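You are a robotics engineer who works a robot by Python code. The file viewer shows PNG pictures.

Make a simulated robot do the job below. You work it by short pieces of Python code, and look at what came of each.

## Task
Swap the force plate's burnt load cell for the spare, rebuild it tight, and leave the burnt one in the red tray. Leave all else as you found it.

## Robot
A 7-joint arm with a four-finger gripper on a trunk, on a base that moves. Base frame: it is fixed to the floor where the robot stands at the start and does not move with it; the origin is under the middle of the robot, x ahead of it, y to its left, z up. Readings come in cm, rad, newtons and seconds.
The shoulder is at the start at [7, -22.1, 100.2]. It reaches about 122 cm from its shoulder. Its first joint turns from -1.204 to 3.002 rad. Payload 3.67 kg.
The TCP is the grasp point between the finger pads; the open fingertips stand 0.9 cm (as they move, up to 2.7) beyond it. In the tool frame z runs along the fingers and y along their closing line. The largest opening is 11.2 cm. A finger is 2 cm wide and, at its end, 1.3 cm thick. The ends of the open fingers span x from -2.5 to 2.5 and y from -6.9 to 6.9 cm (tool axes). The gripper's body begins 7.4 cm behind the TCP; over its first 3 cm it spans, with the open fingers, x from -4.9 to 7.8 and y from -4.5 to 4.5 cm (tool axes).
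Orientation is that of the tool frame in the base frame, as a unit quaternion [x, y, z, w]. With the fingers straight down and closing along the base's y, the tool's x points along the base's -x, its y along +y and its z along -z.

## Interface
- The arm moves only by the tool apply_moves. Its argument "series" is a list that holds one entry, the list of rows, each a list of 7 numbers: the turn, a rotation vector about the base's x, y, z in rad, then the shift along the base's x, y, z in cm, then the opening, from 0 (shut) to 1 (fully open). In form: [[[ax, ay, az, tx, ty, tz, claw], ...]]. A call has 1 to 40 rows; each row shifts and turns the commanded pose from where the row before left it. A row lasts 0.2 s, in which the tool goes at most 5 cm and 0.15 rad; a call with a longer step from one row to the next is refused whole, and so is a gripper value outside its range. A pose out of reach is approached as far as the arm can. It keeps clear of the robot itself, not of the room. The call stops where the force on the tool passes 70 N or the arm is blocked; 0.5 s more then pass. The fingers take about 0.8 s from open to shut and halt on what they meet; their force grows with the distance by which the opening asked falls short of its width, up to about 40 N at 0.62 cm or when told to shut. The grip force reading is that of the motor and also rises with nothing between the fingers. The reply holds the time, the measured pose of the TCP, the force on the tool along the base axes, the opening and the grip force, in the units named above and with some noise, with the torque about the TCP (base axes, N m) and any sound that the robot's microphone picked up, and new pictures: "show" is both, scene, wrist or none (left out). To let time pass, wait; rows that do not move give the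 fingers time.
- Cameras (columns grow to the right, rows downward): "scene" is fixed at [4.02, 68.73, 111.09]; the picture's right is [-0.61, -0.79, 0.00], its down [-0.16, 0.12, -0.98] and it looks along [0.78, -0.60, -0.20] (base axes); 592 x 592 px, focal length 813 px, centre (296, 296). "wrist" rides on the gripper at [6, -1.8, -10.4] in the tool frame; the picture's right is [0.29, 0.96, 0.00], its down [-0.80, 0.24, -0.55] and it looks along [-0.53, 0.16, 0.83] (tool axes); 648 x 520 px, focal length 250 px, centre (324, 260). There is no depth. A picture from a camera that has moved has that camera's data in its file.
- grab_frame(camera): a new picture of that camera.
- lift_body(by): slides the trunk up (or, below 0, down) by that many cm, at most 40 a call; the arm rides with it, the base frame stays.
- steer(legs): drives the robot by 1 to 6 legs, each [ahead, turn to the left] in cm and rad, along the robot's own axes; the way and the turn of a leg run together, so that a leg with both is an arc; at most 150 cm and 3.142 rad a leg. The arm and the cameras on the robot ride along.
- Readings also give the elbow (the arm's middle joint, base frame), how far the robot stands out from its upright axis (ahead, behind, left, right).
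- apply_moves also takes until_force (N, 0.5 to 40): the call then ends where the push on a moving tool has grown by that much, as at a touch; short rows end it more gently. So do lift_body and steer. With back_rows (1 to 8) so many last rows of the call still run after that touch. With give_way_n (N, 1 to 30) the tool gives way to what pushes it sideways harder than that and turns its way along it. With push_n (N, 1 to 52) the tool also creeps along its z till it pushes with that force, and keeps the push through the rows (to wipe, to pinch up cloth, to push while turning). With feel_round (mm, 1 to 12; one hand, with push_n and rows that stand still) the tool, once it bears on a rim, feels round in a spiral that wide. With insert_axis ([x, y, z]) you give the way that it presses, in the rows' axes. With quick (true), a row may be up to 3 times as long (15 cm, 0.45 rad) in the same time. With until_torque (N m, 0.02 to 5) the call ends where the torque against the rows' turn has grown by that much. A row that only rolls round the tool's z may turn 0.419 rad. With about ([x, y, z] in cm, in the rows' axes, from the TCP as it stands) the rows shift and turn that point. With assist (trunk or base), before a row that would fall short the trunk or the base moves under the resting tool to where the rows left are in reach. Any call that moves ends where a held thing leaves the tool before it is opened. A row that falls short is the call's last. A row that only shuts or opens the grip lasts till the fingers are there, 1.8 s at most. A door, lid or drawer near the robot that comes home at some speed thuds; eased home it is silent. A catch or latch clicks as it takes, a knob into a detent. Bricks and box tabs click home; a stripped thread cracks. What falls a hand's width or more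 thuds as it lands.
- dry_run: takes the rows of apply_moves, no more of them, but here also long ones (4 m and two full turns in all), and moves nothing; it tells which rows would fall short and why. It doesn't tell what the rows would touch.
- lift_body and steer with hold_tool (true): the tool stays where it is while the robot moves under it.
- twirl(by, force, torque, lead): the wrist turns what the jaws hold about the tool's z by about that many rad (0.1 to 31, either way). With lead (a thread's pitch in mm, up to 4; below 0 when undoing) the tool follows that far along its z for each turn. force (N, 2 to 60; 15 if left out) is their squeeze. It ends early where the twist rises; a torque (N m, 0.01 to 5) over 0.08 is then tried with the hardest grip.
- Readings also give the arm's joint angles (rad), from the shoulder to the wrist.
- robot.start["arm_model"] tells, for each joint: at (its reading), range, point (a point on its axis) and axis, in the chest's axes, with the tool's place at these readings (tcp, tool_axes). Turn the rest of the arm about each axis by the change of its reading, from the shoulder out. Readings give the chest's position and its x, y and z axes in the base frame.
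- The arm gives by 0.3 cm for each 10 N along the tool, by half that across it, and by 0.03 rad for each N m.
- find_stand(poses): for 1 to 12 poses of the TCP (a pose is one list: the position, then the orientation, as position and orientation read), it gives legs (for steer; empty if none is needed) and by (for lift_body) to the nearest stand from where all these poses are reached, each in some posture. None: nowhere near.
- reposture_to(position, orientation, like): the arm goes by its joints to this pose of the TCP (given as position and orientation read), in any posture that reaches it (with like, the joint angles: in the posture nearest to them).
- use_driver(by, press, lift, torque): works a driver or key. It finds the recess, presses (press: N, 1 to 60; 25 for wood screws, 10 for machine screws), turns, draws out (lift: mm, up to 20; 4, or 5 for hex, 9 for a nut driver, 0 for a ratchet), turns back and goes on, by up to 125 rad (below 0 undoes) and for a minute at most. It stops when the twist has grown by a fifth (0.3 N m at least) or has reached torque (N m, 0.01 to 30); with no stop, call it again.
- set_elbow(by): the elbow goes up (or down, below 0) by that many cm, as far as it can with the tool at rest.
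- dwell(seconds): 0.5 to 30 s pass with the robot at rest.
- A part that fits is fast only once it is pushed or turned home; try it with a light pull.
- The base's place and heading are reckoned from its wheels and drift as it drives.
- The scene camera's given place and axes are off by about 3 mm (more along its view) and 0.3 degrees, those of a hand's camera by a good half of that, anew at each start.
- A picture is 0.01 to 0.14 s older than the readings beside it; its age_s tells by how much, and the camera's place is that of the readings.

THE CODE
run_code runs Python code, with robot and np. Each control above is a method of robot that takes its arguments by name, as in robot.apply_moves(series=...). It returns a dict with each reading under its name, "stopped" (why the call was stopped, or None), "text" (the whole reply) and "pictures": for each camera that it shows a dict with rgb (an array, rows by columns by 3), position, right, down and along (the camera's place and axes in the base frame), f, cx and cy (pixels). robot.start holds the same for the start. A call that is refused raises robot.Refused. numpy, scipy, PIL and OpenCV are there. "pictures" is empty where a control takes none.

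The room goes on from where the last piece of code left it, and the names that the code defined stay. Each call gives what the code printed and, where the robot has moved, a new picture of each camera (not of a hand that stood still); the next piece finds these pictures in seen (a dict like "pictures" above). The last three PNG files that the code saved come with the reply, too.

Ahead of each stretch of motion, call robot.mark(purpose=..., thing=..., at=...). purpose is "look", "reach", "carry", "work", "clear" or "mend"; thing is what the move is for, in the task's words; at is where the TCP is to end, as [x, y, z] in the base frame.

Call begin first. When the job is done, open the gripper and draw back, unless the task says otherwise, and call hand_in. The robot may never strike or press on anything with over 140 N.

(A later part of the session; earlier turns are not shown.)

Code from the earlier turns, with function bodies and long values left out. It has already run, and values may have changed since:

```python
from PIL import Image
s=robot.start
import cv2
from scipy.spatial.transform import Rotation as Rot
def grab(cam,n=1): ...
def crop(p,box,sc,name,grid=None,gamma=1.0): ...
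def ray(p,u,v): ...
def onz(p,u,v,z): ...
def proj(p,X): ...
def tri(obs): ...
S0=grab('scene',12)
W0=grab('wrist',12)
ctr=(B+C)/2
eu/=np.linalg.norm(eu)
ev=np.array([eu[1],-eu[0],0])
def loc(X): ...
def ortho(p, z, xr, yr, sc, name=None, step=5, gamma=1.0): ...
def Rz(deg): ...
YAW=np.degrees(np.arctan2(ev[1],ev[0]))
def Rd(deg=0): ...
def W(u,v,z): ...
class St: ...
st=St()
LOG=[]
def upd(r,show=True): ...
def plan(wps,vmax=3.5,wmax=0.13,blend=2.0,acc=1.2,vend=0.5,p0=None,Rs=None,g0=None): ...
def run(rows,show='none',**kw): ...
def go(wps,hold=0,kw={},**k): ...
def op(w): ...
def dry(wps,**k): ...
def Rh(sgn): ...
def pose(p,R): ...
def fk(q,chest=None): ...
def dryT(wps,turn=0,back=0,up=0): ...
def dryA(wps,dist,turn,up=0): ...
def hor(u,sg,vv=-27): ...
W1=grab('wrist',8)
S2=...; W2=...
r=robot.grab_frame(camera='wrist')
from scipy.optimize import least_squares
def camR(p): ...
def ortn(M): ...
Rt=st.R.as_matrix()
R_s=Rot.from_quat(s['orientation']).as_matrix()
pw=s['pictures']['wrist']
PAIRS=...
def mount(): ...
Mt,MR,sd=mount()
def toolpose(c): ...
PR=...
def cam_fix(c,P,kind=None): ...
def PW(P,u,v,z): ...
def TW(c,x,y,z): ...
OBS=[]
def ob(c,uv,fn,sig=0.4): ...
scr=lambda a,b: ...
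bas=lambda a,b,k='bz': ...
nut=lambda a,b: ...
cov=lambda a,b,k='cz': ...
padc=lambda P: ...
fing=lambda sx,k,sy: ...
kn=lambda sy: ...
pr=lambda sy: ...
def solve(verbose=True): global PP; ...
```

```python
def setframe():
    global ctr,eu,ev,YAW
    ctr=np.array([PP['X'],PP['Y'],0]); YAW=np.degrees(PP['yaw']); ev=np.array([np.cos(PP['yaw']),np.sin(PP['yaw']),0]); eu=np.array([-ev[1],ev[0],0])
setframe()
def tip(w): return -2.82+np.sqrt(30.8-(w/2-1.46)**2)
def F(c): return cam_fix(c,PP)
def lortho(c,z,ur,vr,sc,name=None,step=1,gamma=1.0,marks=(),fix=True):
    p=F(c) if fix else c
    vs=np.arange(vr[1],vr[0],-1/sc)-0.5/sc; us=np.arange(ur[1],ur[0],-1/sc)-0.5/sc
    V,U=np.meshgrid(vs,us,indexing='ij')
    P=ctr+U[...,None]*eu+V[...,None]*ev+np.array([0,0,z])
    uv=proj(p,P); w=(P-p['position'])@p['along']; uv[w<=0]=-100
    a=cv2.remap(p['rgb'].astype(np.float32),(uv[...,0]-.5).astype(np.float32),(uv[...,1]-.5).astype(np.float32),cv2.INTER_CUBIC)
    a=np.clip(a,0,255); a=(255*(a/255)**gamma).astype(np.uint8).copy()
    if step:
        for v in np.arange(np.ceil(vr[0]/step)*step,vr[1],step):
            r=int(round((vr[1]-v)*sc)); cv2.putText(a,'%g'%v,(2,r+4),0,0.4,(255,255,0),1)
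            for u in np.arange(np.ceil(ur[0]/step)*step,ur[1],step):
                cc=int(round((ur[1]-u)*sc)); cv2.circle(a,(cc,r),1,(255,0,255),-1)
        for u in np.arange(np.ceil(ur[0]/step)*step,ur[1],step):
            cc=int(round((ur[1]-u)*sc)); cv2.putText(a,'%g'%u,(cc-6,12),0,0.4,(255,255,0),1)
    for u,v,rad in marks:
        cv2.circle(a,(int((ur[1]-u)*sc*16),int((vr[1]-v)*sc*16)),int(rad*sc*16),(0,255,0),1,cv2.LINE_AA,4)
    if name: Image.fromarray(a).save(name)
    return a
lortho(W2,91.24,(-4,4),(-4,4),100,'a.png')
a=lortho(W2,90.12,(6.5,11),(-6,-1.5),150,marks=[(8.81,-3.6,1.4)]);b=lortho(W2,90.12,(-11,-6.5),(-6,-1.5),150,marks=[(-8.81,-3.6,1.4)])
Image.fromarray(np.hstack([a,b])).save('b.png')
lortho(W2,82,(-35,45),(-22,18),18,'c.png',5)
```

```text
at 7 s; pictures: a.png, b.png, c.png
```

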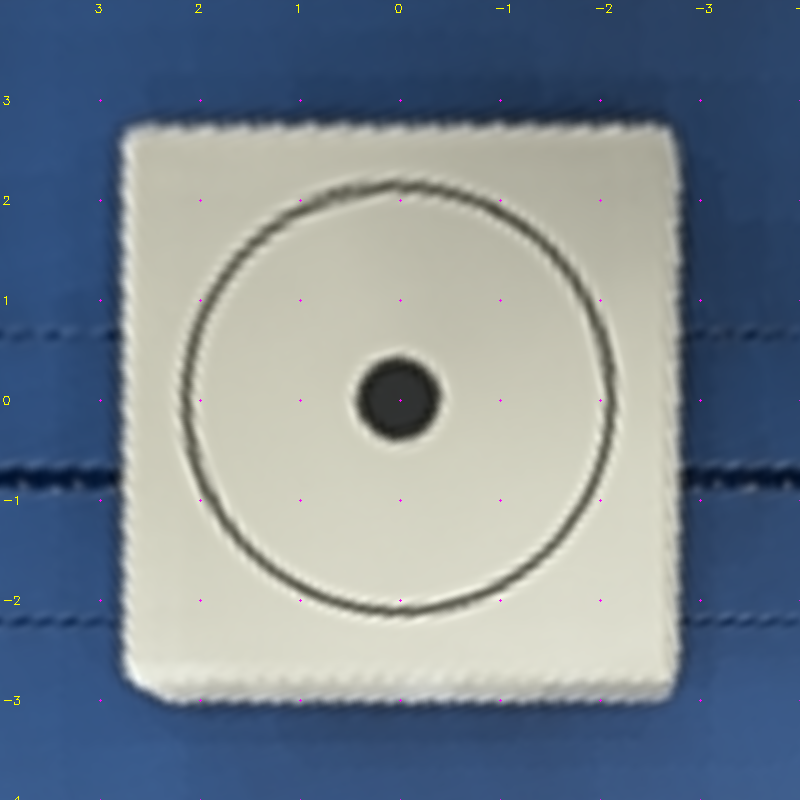

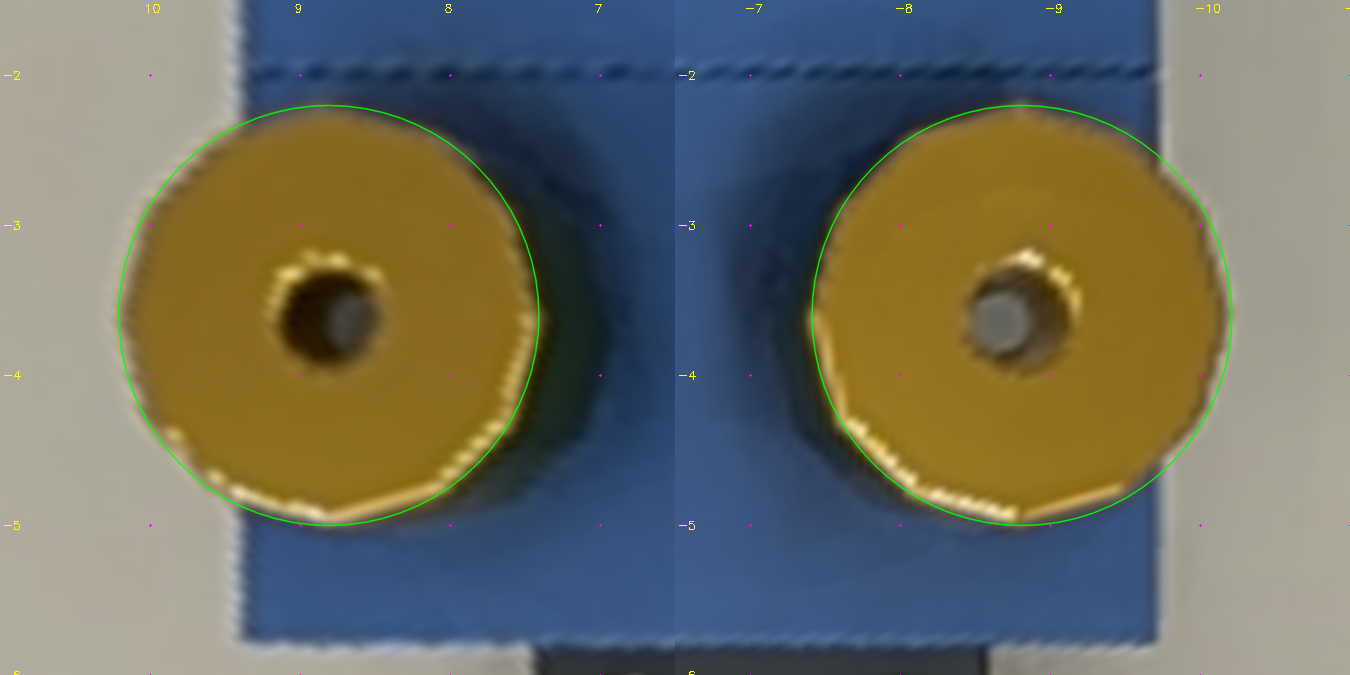

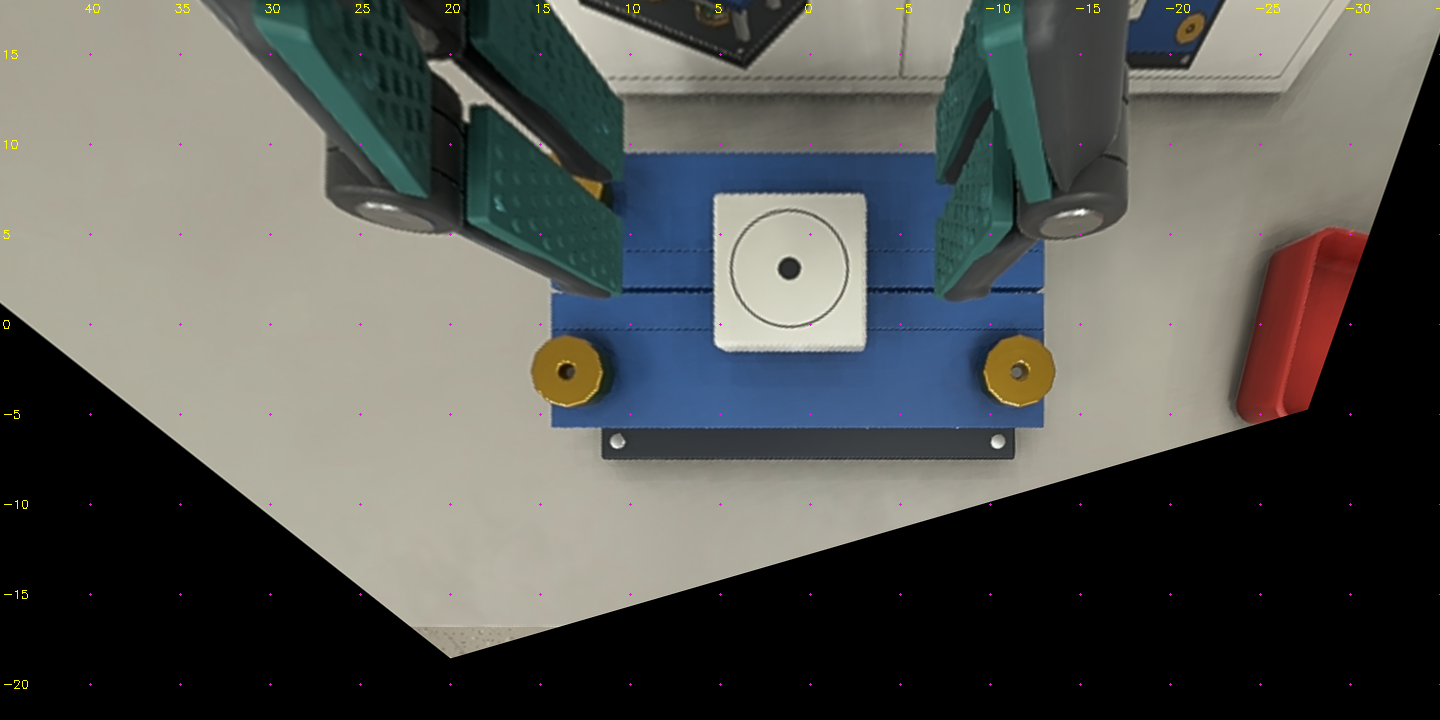

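```python
_upd=upd
def upd(r,show=True):
    global Mt,MR
    c=robot.grab_frame(camera='wrist')['pictures']['wrist']
    pm,Rm=np.array(r['position'],float),Rot.from_quat(r['orientation'])
    p,R=toolpose(c)
    if np.linalg.norm(p-pm)<0.2: PAIRS.append((pm,Rm,{k:v for k,v in c.items() if k!='rgb'}))
    else: print('cam pose differs',p-pm)
    st.last=r; st.p=p; st.R=R; LOG.append({k:v for k,v in r.items() if k!='pictures'})
    if show:
        extra=[l for l in r['text'].split('\n') if l.split(':')[0] not in('t','position','orientation','contact_force','ft_torque','gripper_width','gripper_force','joint angles','elbow','trunk travel left (down, up)','robot x, y, heading','stands out','chest position','chest axes')]
        print('t',r['t'],'loc',loc(st.p),'rot',np.degrees((Rz(-YAW)*st.R*Rd().inv()*Rz(YAW)).as_rotvec()),'F',r['contact_force'],'T',r['ft_torque'],'w',r['gripper_width'],'gf',r['gripper_force'],'\n   q',r['joint angles'],'stop',r['stopped'],extra)
    return r
def grip(w,n=1):
    g=0.0 if w<=0 else op(w)
    return run([[0,0,0,0,0,0,g]]*n)
def mark(purpose,thing,at): robot.mark(purpose=purpose,thing=thing,at=[float(x) for x in at])
st.p,st.R=toolpose(W2)
mark('reach','force plate top pad',W(0,0,92.3))
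go([(W(0,0,92.3),Rd(),op(6.8))],vmax=2.5)
W3=grab('wrist',6);S3=grab('scene',6)
lortho(W3,91.24,(-5,5),(-4,4),80,'a.png')
crop(S3,(150,290,330,420),7,'b.png',10,0.8)
```

```text
t 8.5 loc [ 0.08 -0.16 92.28] rot [ 0.39 -0.02 -0.1 ] F [0.1, -0.3, 0.1] T [0.01, 0.02, 0.0] w 6.8 gf 0.1 
   q [1.95, 0.426, 1.283, 1.471, 1.929, 1.48, -1.861] stop None ["joints allow a turn about the tool's z of: [5.411, -1.047]"]
at 8 s; pictures: scene, wrist, a.png, b.png
```

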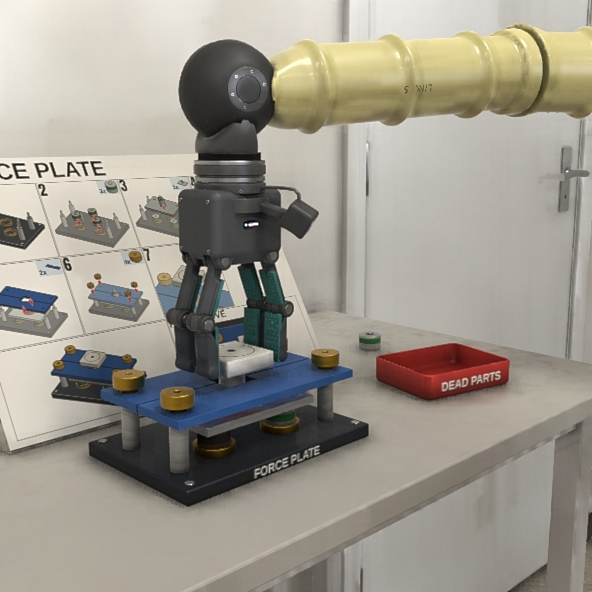

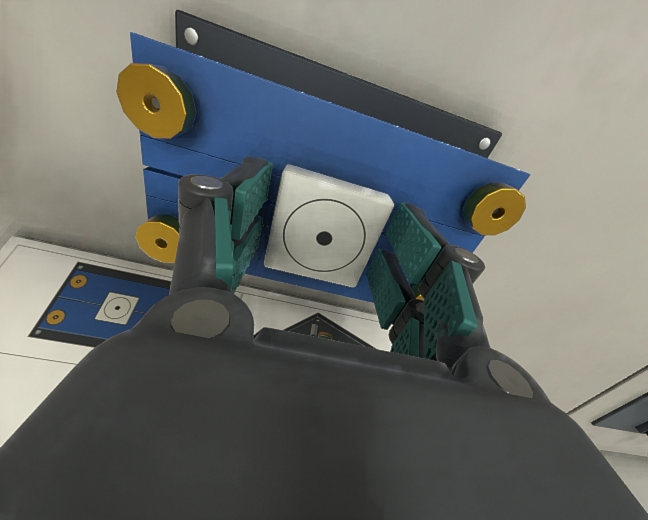

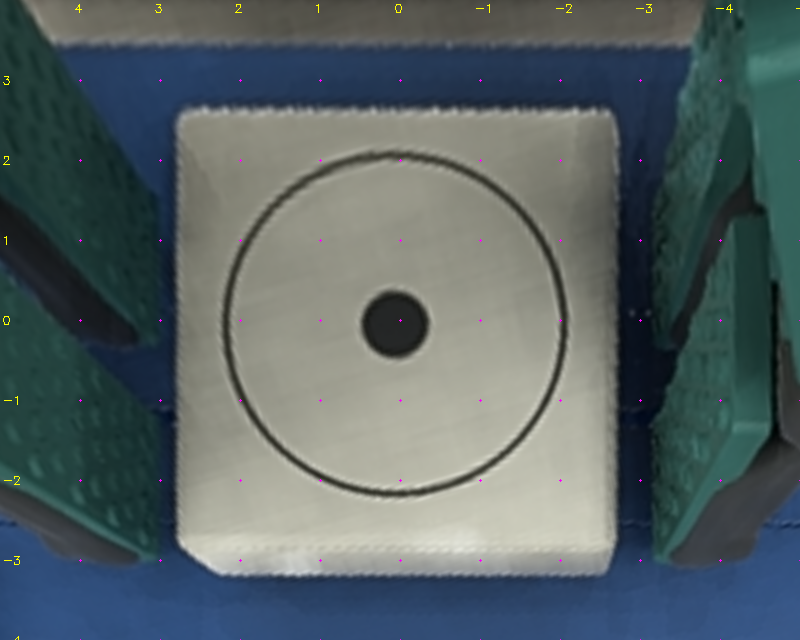

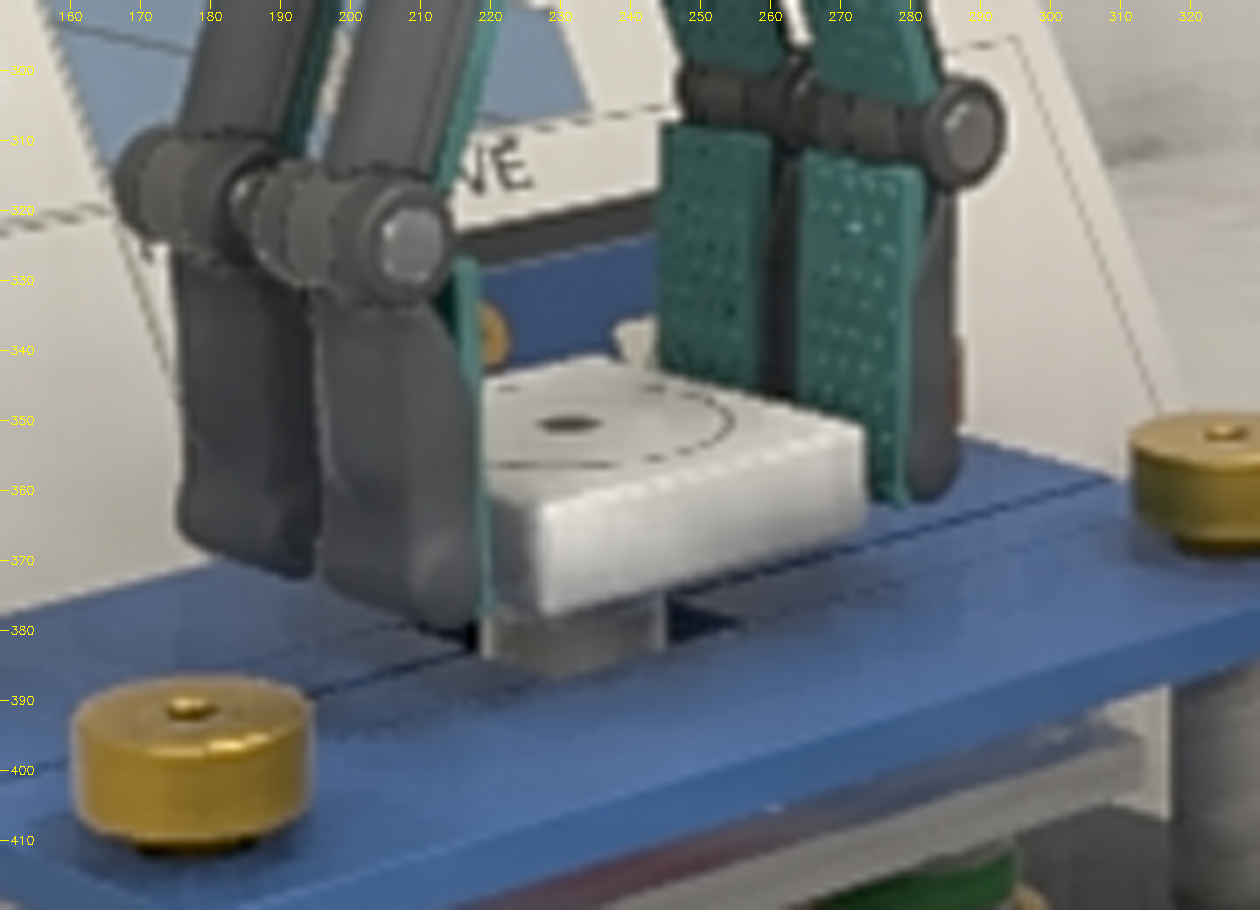

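```python
from scipy import ndimage as ndi
def blob(c,u,v,z,rad,kind,sc=60,dbg=None):
    a=lortho(c,z,(u-rad,u+rad),(v-rad,v+rad),sc,step=0).astype(float); g=a.mean(2); n=g.shape[0]
    if kind=='dark': m=g<(g.min()+np.median(g))/2
    elif kind=='bright': m=g>np.median(g)+0.3*(g.max()-np.median(g))
    elif kind=='gold':
        y=a[...,0]-a[...,2]; m=y>0.62*np.median(y[y>50])
    m=ndi.binary_fill_holes(m); L,k=ndi.label(m); sz=ndi.sum(m,L,range(1,k+1)); m=L==1+np.argmax(sz)
    r_,c_=ndi.center_of_mass(m); uu=u+rad-(c_+.5)/sc; vv=v+rad-(r_+.5)/sc
    if dbg is not None:
        b=a.astype(np.uint8).copy(); b[m^ndi.binary_erosion(m)]=(255,0,0); dbg.append(cv2.resize(b,(300,300)))
    return np.array([uu,vv]),2*np.sqrt(m.sum()/np.pi)/sc,proj(F(c),W(uu,vv,z))
dbg=[]
for (u,v,z,rad,kind,fn) in [(0,0,PP['pz'],.9,'dark',padc),(10,-6.5,83.4,.75,'bright',scr(1,-1)),(-10,-6.5,83.4,.75,'bright',scr(-1,-1)),(8.8,-3.6,90.1,1.8,'gold',nut(1,-1)),(-8.8,-3.6,90.1,1.8,'gold',nut(-1,-1))]:
    for c in(W2,W3):
        q,d,uv=blob(c,u,v,z,rad,kind,dbg=dbg); print(kind,q,round(d,2),uv)
        if c is W3: ob(c,uv,fn,.35)
ob(W3,(161,243.5),nut(-1,1),.7)
Image.fromarray(np.vstack([np.hstack(dbg[0::2]),np.hstack(dbg[1::2])])).save('a.png')
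solve();setframe();print(loc(st.p))
```

```text
dark [0.01 0.01] 0.81 [330.01 197.45]
dark [ 0.06 -0.06] 0.82 [324.3  238.69]
bright [10.03 -6.51] 0.75 [454.08 131.05]
bright [10.09 -6.54] 0.74 [484.97 143.4 ]
bright [-10.    -6.52] 0.73 [230.87  51.82]
bright [-9.89 -6.57] 0.72 [191.45  35.77]
gold [ 8.79 -3.63] 2.68 [456.93 178.53]
gold [ 8.82 -3.66] 2.7 [498.15 212.71]
gold [-8.79 -3.61] 2.68 [213.88 100.6 ]
gold [-8.68 -3.68] 2.7 [152.42 103.34]
wx -0.115(0.033)  wy -0.053(0.024)  wz -0.102(0.152)  wa -0.002(0.001)  wb 0.004(0.001)  wc 0.000(0.001)  sx -0.220(0.197)  sy 0.222(0.157)  sz -0.273(0.192)  sa -0.000(0.001)  sb -0.003(0.002)  sc 0.002(0.002)  ox 0.020(0.098)  oy 0.086(0.155)  oa 0.005(0.003)  X 65.363(0.033)  Y 29.345(0.020)  yaw 0.123(0.001)  su 10.056(0.026)  sv 6.548(0.026)  szz 83.328(0.157)  bu 10.940(0.042)  bv 7.446(0.047)  bz 83.119(0.163)  tz 81.930(0.163)  nu 8.832(0.025)  nv 3.605(0.018)  nz 90.050(0.154)  cu 10.410(0.032)  cv 5.811(0.032)  cz 88.412(0.157)  cz0 87.708(0.159)  pz 91.180(0.157)  pu -0.027(0.019)  pv 0.027(0.026)  fz8 2.168(0.157)  fy8 4.096(0.021)  fx1 2.458(0.027)  fx0 0.525(0.024)  kx 2.626(0.033)  ky8 5.409(0.032)  kz8 -2.768(0.156)  px 2.617(0.081)  py 2.810(0.057)  pzz -7.715(0.160)
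res [0.3 0.2 0.2 0.4 0.  0.2 0.1 0.  0.9 0.  0.2 0.5 1.  0.3 0.5 0.8 0.1 0.3 0.  0.5 0.4 2.  0.2 0.2 0.2 0.6 0.6 0.3 1.4 0.6 0.4 1.2 0.2 0.9 0.2 0.7 0.6
 0.5 1.2 0.4 0.9 0.5 0.7 1.  0.7 0.4 0.3 0.8 0.4 0.7 0.4 0.4 0.3 0.3 0.2 0.8 0.9 0.1 0.6 0.3]
[ 0.   -0.09 92.28]
at 8 s; pictures: a.png
```

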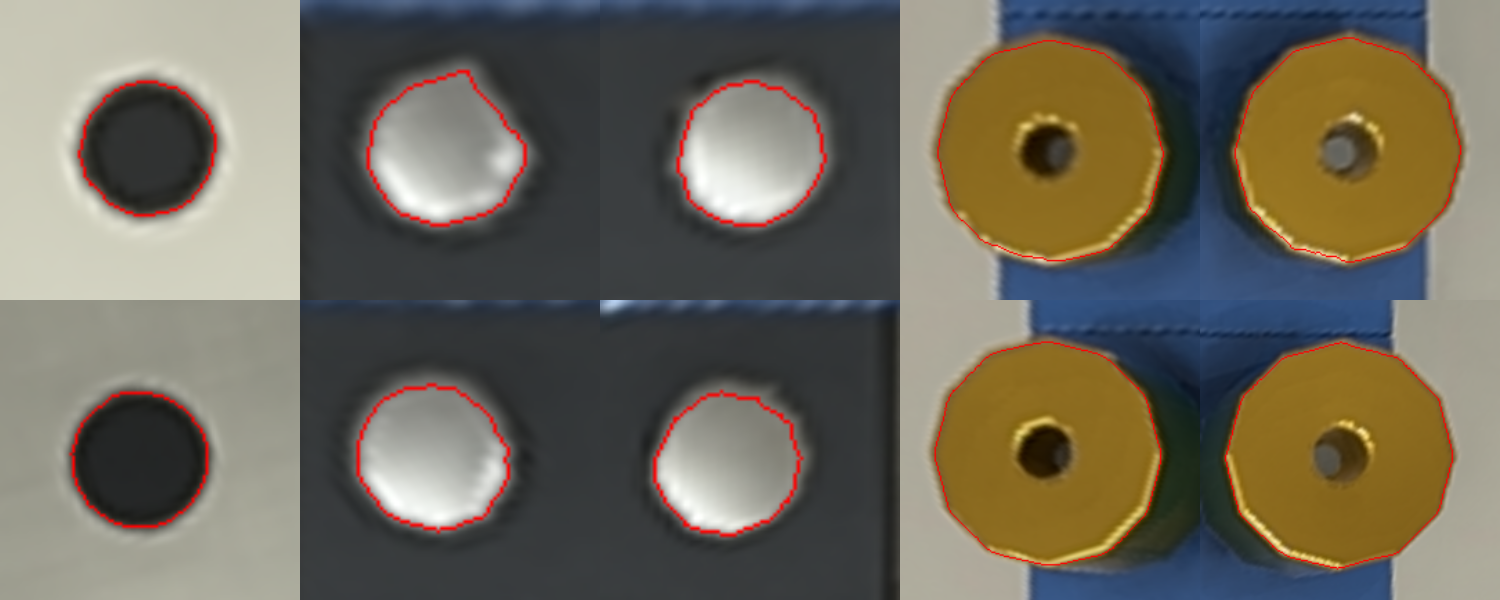

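```python
grip(0,2)
PADGRASP=(st.p.copy(),st.R)
Wp0=grab('wrist',4)
mark('work','pull the top pad off its post',st.p+[0,0,2.0])
r=run([[0,0,0,0,0,0.2,0]]*10,until_force=25)
Wp1=grab('wrist',4);Sp=grab('scene',6)
crop(Sp,(150,290,330,450),7,'b.png',10,0.8)
```

```text
t 9.2 loc [ 0.02 -0.08 92.33] rot [ 0.1  -0.25 -0.  ] F [-0.7, 0.4, -0.2] T [-0.02, 0.0, -0.01] w 5.61 gf 40.4 
   q [1.951, 0.424, 1.279, 1.473, 1.923, 1.482, -1.859] stop None ['mean force: [0.16, 0.02, 0.16]', "joints allow a turn about the tool's z of: [5.411, -1.047]"]
t 11.5 loc [ 0.05 -0.02 94.48] rot [ 0.12 -0.24 -0.07] F [0.4, -0.1, -0.9] T [-0.01, 0.0, 0.03] w 5.61 gf 39.5 
   q [1.97, 0.421, 1.29, 1.459, 1.939, 1.504, -1.868] stop None ["joints allow a turn about the tool's z of: [5.411, -1.047]", 'heard: pop']
at 12 s; pictures: scene, wrist, b.png
```

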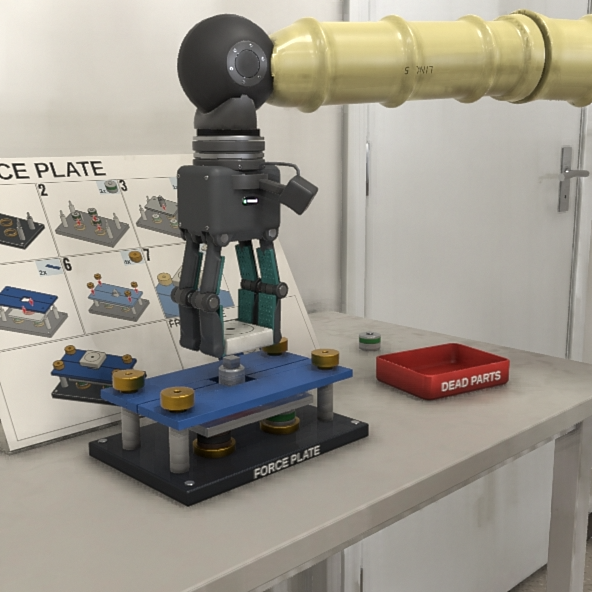

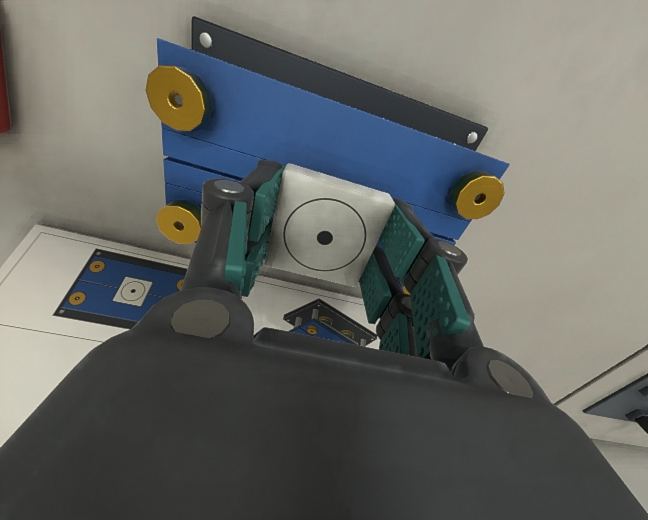

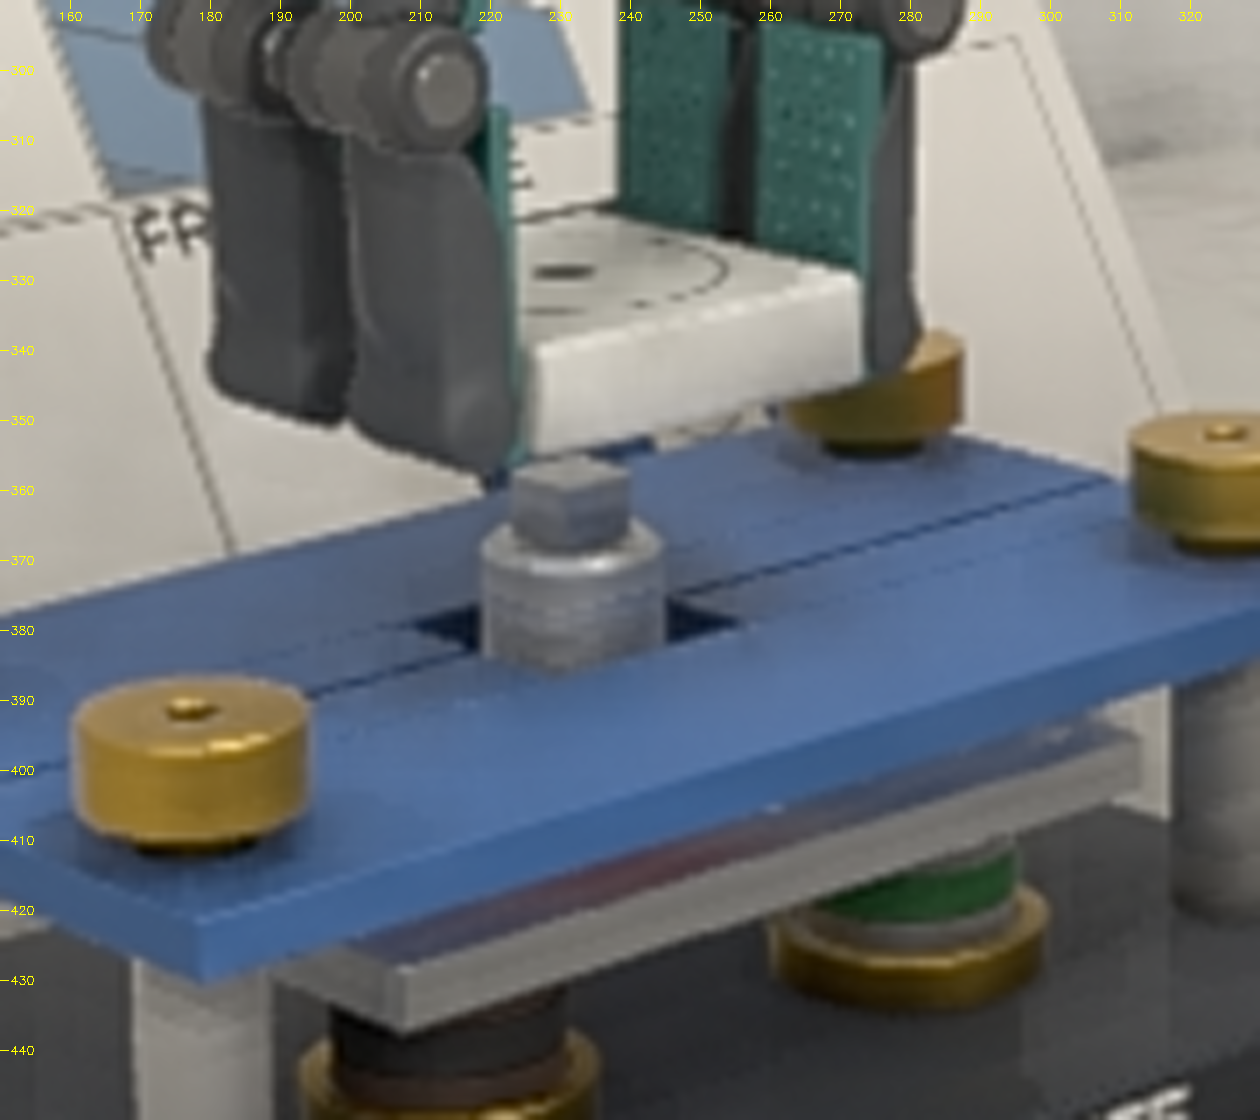

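```python
PADPARK=(-17.8,6.0)
mark('carry','force plate top pad',W(*PADPARK,84.6))
go([(W(0,0,95.5),None,None),(W(-17.8,6,95.0),Rd(),None),(W(*PADPARK,85.3),None,None)],blend=3)
def touch(d,step=0.1,f=3,g=None,**kw):
    d=np.array(d,float); n=int(np.ceil(np.linalg.norm(d)/step)); g=st.g if g is None else g
    return run([[0,0,0,*map(float,d/n),g]]*n,until_force=f,**kw)
r=touch([0,0,-1.3],0.12,3)
Wq=grab('wrist',4)
```

```text
t 15.0 loc [-17.73   5.85  85.16] rot [-0.13  0.13  0.02] F [-0.2, -0.6, 0.1] T [-0.01, 0.04, -0.02] w 5.61 gf 38.9 
   q [1.901, 0.7, 1.216, 1.566, 1.826, 1.443, -2.039] stop None ["joints allow a turn about the tool's z of: [5.585, -0.873]"]
t 17.0 loc [-17.82   6.03  84.59] rot [-0.23  0.18  0.03] F [-1.2, -0.2, 1.2] T [0.12, 0.04, 0.05] w 5.61 gf 39.9 
   q [1.895, 0.7, 1.213, 1.566, 1.82, 1.436, -2.04] stop stopped in row 7: the force on the tool changed by as much as was asked; the commanded pose now lies on the row's line, as far along as the tool got ["joints allow a turn about the tool's z of: [5.585, -0.873]", "stopped in row 7: the force on the tool changed by as much as was asked; the commanded pose now lies on the row's line, as far along as the tool got"]
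at 17 s; pictures: scene, wrist
```

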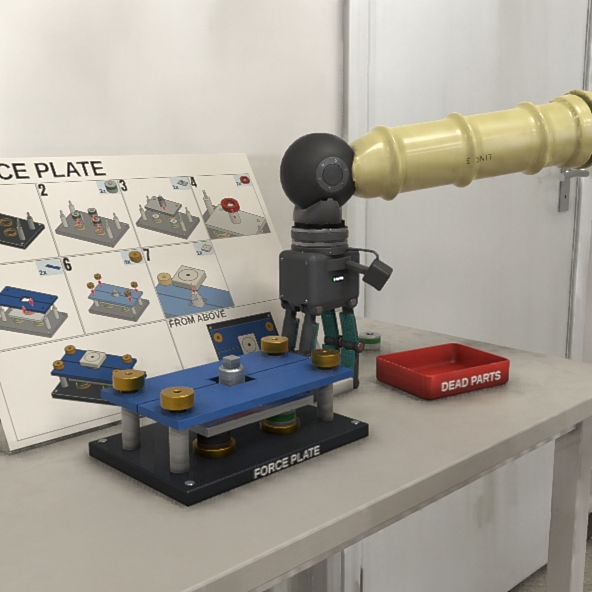

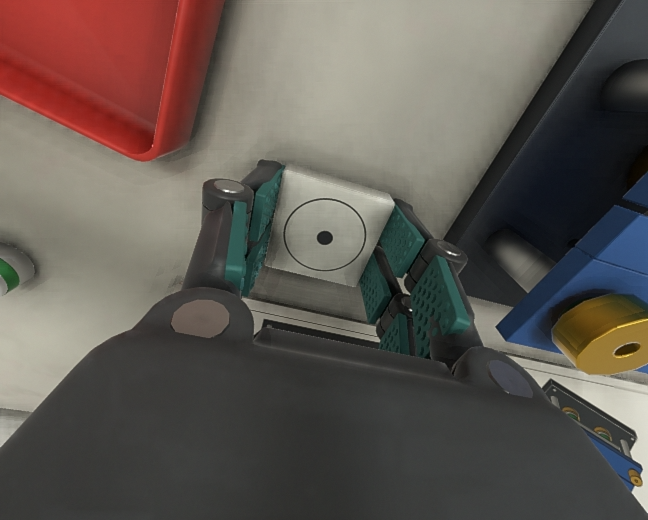

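```python
PADSET=(st.p.copy(),st.R)
mark('clear','force plate top pad',st.p+[0,0,3])
grip(6.6)
NU,NV=PP['nu'],PP['nv']
mark('reach','rear right thumb nut',W(-NU,NV,91.5))
go([(W(*PADPARK,88.5),None,None),(W(-17,5.8,95),None,op(5.5)),(W(-NU,NV,96.5),Rd(-75),op(4.2)),(W(-NU,NV,94.2),Rd(-90),op(4.2))],blend=2.5,wmax=0.145)
Wn=grab('wrist',6)
dbg=[]
print(blob(Wn,-NU,NV,PP['nz'],1.8,'gold',dbg=dbg))
lortho(Wn,PP['nz'],(-13,-4),(-6,8),60,'a.png',marks=[(-NU,NV,1.4),(-NU,-NV,1.4)])
```

```text
t 17.6 loc [-17.8    6.01  84.54] rot [-0.14  0.18  0.05] F [-0.5, -0.4, -0.1] T [0.0, -0.01, -0.01] w 6.62 gf 0.0 
   q [1.895, 0.7, 1.215, 1.567, 1.82, 1.435, -2.04] stop None ['mean force: [-0.21, 0.28, 0.16]', "joints allow a turn about the tool's z of: [5.585, -0.873]"]
t 21.5 loc [-8.85  3.6  94.05] rot [  0.03   0.01 -89.69] F [-0.4, -0.2, -1.3] T [-0.01, 0.0, -0.03] w 4.26 gf 0.0 
   q [2.077, 0.52, 1.112, 1.491, 2.021, 1.431, -0.438] stop None ["joints allow a turn about the tool's z of: [3.84, -2.618]"]
(array([-8.7 ,  3.66]), np.float64(2.663535246197066), array([326.64, 212.86]))
at 21 s; pictures: scene, wrist, a.png
```

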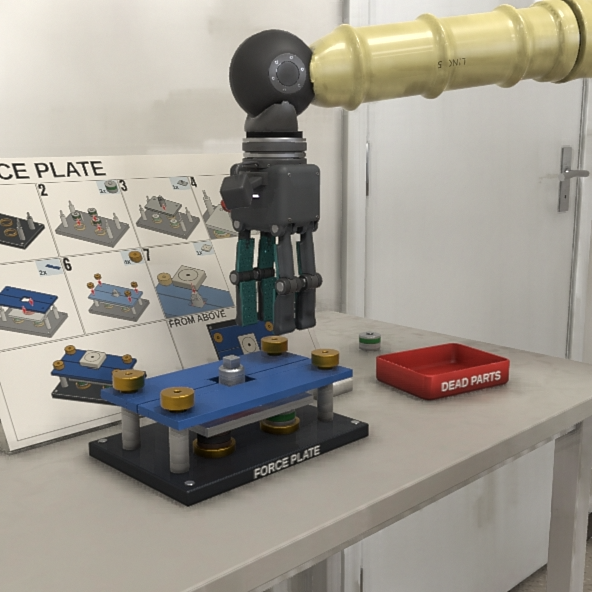

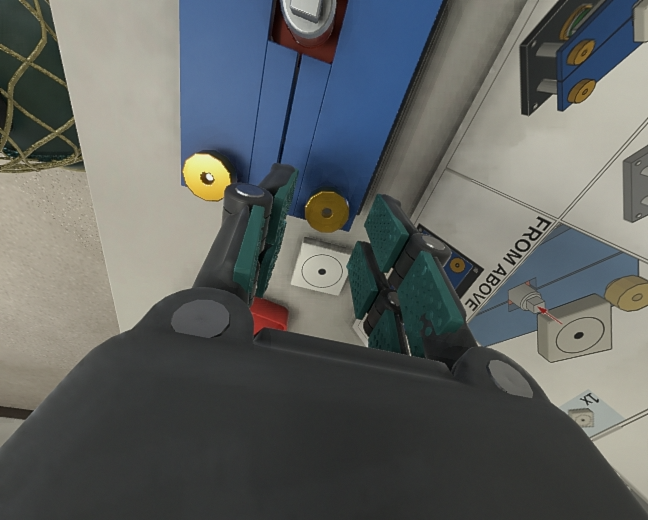

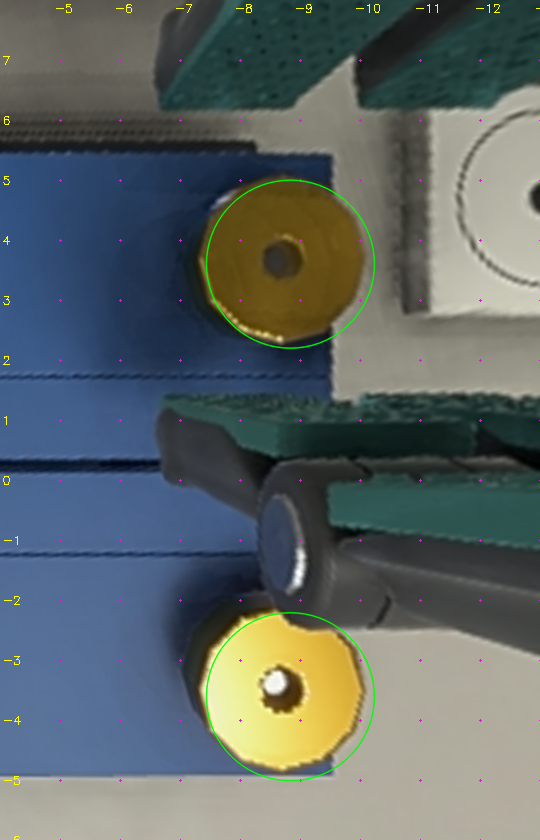

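```python
_cam_fix=cam_fix
def cam_fix(c,P,kind=None):
    q=_cam_fix(c,P,kind); i=c.get('id')
    if i is not None and 'e%dx'%i in P:
        p,R=toolpose(c); D=Rot.from_rotvec([P['e%d%s'%(i,k)] for k in'abc']); t=np.array([P['e%d%s'%(i,k)] for k in'xyz'])
        q['position']=p+t+D.apply(q['position']-p)
        for k in('right','down','along'): q[k]=D.apply(q[k])
    return q
NID=[0]
def addid(c):
    if 'id' in c: return
    c['id']=NID[0]; NID[0]+=1
    for k in'xyz': PR['e%d%s'%(c['id'],k)]=(0,.04)
    for k in'abc': PR['e%d%s'%(c['id'],k)]=(0,.0012)
W2f={k:v for k,v in W2.items()}
for i,(c,uv,fn,sig) in enumerate(OBS):
    if c is W2 and i>=35 and i<54: OBS[i]=(W2f,uv,fn,sig)
for c in(W0,W1,W2,W3,Wn): addid(c)
PR['fz8']=(2.10,.04);PR['tz']=(82.0,.05)
ob(Wn,blob(Wn,-NU,NV,PP['nz'],1.8,'gold')[2],nut(-1,1),.4)
ob(Wn,proj(F(Wn),W(-8.7,-3.48,PP['nz'])),nut(-1,-1),.7)
def solve(verbose=True):
    global PP
    K=list(PR); x0=np.array([PR[k][0] for k in K],float); sg=np.array([PR[k][1] for k in K],float)
    def res(x):
        P=dict(zip(K,x0+x*sg)); cache={}; out=[]
        for c,uv,fn,sig in OBS:
            if id(c) not in cache: cache[id(c)]=cam_fix(c,P)
            out+=list((proj(cache[id(c)],fn(P))-uv)/sig)
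        return np.r_[out,x]
    xi=np.array([(PP.get(k,PR[k][0])-PR[k][0])/PR[k][1] for k in K])
    o=least_squares(res,xi,loss='soft_l1',f_scale=2.0,max_nfev=12)
    C=np.linalg.inv(o.jac.T@o.jac); PP=dict(zip(K,x0+o.x*sg))
    if verbose:
        print('  '.join('%s %.3f(%.3f)'%(k,PP[k],np.sqrt(C[i,i])*sg[i]) for i,k in enumerate(K) if not(k[0]=='e' and k[1].isdigit())))
        print('e',[np.array([PP['e%d%s'%(i,k)] for k in'xyz']) for i in range(NID[0])])
        print('res',np.round([np.linalg.norm(o.fun[2*i:2*i+2])*OBS[i][3] for i in range(len(OBS))],1))
solve();setframe();NU,NV=PP['nu'],PP['nv']
Wn_={k:v for k,v in Wn.items() if k!='id'}
print(loc(st.p),blob(Wn_,-NU,NV,PP['nz'],1.8,'gold'))
```

```text
wx -0.112(0.036)  wy -0.007(0.027)  wz -0.091(0.059)  wa 0.002(0.002)  wb 0.001(0.002)  wc -0.001(0.002)  sx -0.102(0.194)  sy -0.034(0.164)  sz -0.290(0.144)  sa -0.000(0.001)  sb -0.003(0.002)  sc 0.004(0.002)  ox 0.024(0.115)  oy 0.135(0.163)  oa 0.004(0.003)  X 65.407(0.033)  Y 29.342(0.028)  yaw 0.125(0.002)  su 10.025(0.025)  sv 6.518(0.025)  szz 83.395(0.047)  bu 10.907(0.042)  bv 7.428(0.046)  bz 83.194(0.062)  tz 82.005(0.042)  nu 8.803(0.024)  nv 3.594(0.015)  nz 90.105(0.043)  cu 10.366(0.032)  cv 5.798(0.030)  cz 88.466(0.049)  cz0 87.768(0.056)  pz 91.247(0.051)  pu -0.005(0.019)  pv 0.013(0.024)  fz8 2.105(0.035)  fy8 4.074(0.021)  fx1 2.447(0.026)  fx0 0.523(0.024)  kx 2.619(0.032)  ky8 5.379(0.034)  kz8 -2.799(0.058)  px 2.593(0.081)  py 2.796(0.057)  pzz -7.726(0.071)
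e [array([0.  , 0.01, 0.  ]), array([ 0.  , -0.01,  0.  ]), array([-0.02,  0.07, -0.03]), array([0.03, 0.  , 0.03]), array([-0.01, -0.05,  0.04])]
res [0.2 0.1 0.2 0.4 0.  0.3 0.1 0.2 0.8 0.  0.2 0.5 1.  0.2 0.5 0.7 0.  0.3 0.1 0.4 0.3 1.9 0.1 0.  0.2 0.2 0.1 0.1 0.3 0.2 0.2 0.4 0.4 0.4 0.4 0.7 0.4
 0.5 1.1 0.6 1.  0.4 0.6 1.  0.5 0.4 0.  0.5 0.4 0.8 0.4 0.4 0.1 0.3 0.2 0.2 0.2 0.4 0.2 0.9 0.3 0.7]
[-8.85  3.54 94.05] (array([-8.72,  3.59]), np.float64(2.6548901885130904), array([326.63, 212.85]))
at 21 s; pictures: none, as the robot has not moved
```

```python
go([(W(-8.74,3.59,91.55),Rd(-90),op(3.6))],vmax=1.5)
grip(0,2)
Sn0=grab('scene',8);Wn0=grab('wrist',4)
mark('work','undo rear right thumb nut',st.p)
r=run([[0,0,0.01,0,0,0,0]]*10,until_torque=0.15)
Wn1=grab('wrist',4)
crop(Sn0,(230,290,340,380),10,'b.png',10,0.8)
```

```text
t 22.5 loc [-8.91  3.56 91.73] rot [  0.    -0.05 -90.35] F [0.3, -0.1, -0.3] T [-0.02, 0.0, -0.04] w 3.59 gf 0.1 
   q [2.054, 0.518, 1.1, 1.503, 2.005, 1.401, -0.422] stop None ["joints allow a turn about the tool's z of: [3.84, -2.618]"]
t 23.2 loc [-8.79  3.62 91.63] rot [  0.02   0.01 -90.36] F [2.3, -0.6, 0.5] T [0.0, -0.01, -0.02] w 2.41 gf 39.6 
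   q [2.054, 0.52, 1.098, 1.501, 2.005, 1.401, -0.424] stop None ['mean force: [0.73, 0.19, 0.2]', "joints allow a turn about the tool's z of: [3.84, -2.618]"]
t 25.4 loc [-8.91  3.51 91.73] rot [  0.06  -0.1  -84.82] F [1.8, -1.1, 1.4] T [0.0, -0.03, -0.05] w 2.41 gf 39.4 
   q [2.047, 0.522, 1.11, 1.501, 1.998, 1.408, -0.517] stop None ["joints allow a turn about the tool's z of: [4.014, -2.443]"]
at 25 s; pictures: scene, wrist, b.png
```

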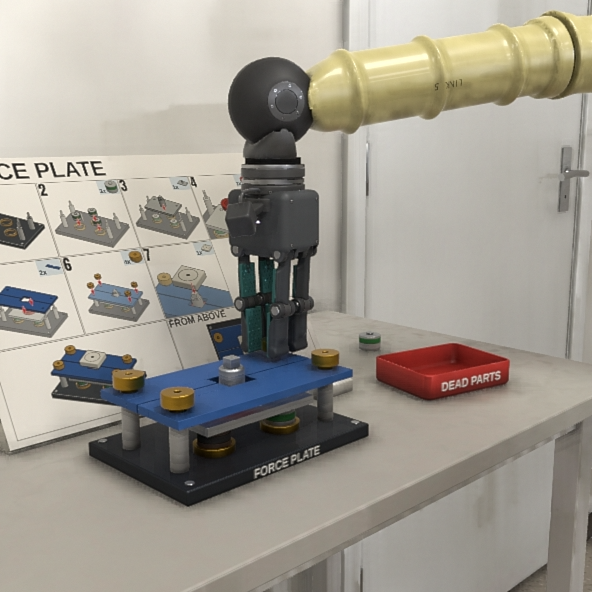

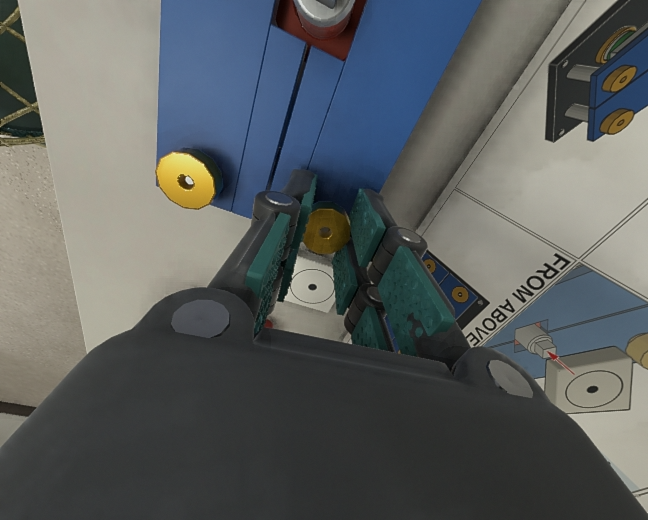

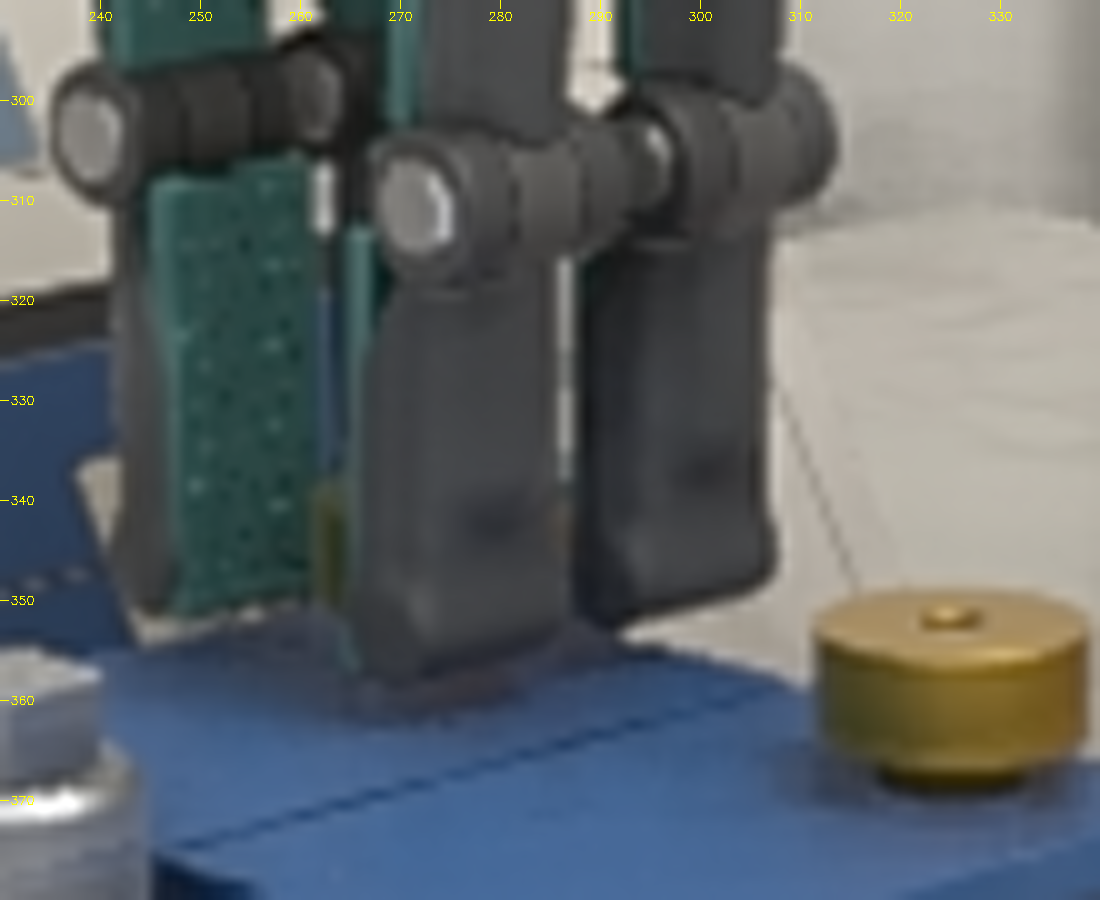

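```python
r=upd(robot.twirl(by=-6.28,force=20,lead=-1.0))
print(r['text'])
Wn2=grab('wrist',6);Sn2=grab('scene',8)
crop(Sn2,(230,290,340,380),10,'b.png',10,0.8)
ims=[lortho(c,PP['nz'],(-11,-6.5),(1.4,5.9),100,marks=[(-NU,NV,1.4)]) for c in(Wn0,Wn1,Wn2)]
Image.fromarray(np.hstack(ims)).save('a.png')
for c in(Wn0,Wn1,Wn2): print(blob(c,-NU,NV,PP['nz'],1.8,'gold'))
```

```text
t 56.4 loc [-8.99  3.58 91.82] rot [  0.45  -0.22 -85.19] F [-0.4, -0.3, -0.4] T [-0.01, -0.02, 0.02] w 3.69 gf 0.1 
   q [2.066, 0.518, 1.082, 1.506, 2.012, 1.386, -0.517] stop None ['mean force: [0.07, 0.28, 0.06]', 'fingers rolled: -6.283', 'strokes: 4']
t: 56.4
position: [70.07, 20.86, 91.84]
orientation: [0.629, 0.778, 0.004, 0.001]
contact_force: [-0.4, -0.3, -0.4]
mean force: [0.07, 0.28, 0.06]
ft_torque: [-0.01, -0.02, 0.02]
gripper_width: 3.69
gripper_force: 0.1
joint angles: [2.066, 0.518, 1.082, 1.506, 2.012, 1.386, -0.517]
elbow: [52.48, -23.44, 121.13]
trunk travel left (down, up): [-45.0, 39.0]
robot x, y, heading: [-10.77, -1.73, 0.424]
stands out: [89.1, 28.0, 30.0, 54.9]
chest position: [-10.83, -2.32, 100.19]
chest axes: [[0.912, 0.4101, -0.0002], [-0.4101, 0.912, 0.0004], [0.0004, -0.0002, 1.0]]
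fingers rolled: -6.283
strokes: 4
(array([-8.78,  3.62]), np.float64(2.49968459326128), array([325.33, 232.59]))
(array([-8.96,  3.55]), np.float64(2.554892313322736), array([325.64, 232.72]))
(array([-9.  ,  3.57]), np.float64(2.734557840265931), array([324.82, 231.16]))
at 56 s; pictures: scene, wrist, b.png, a.png
```

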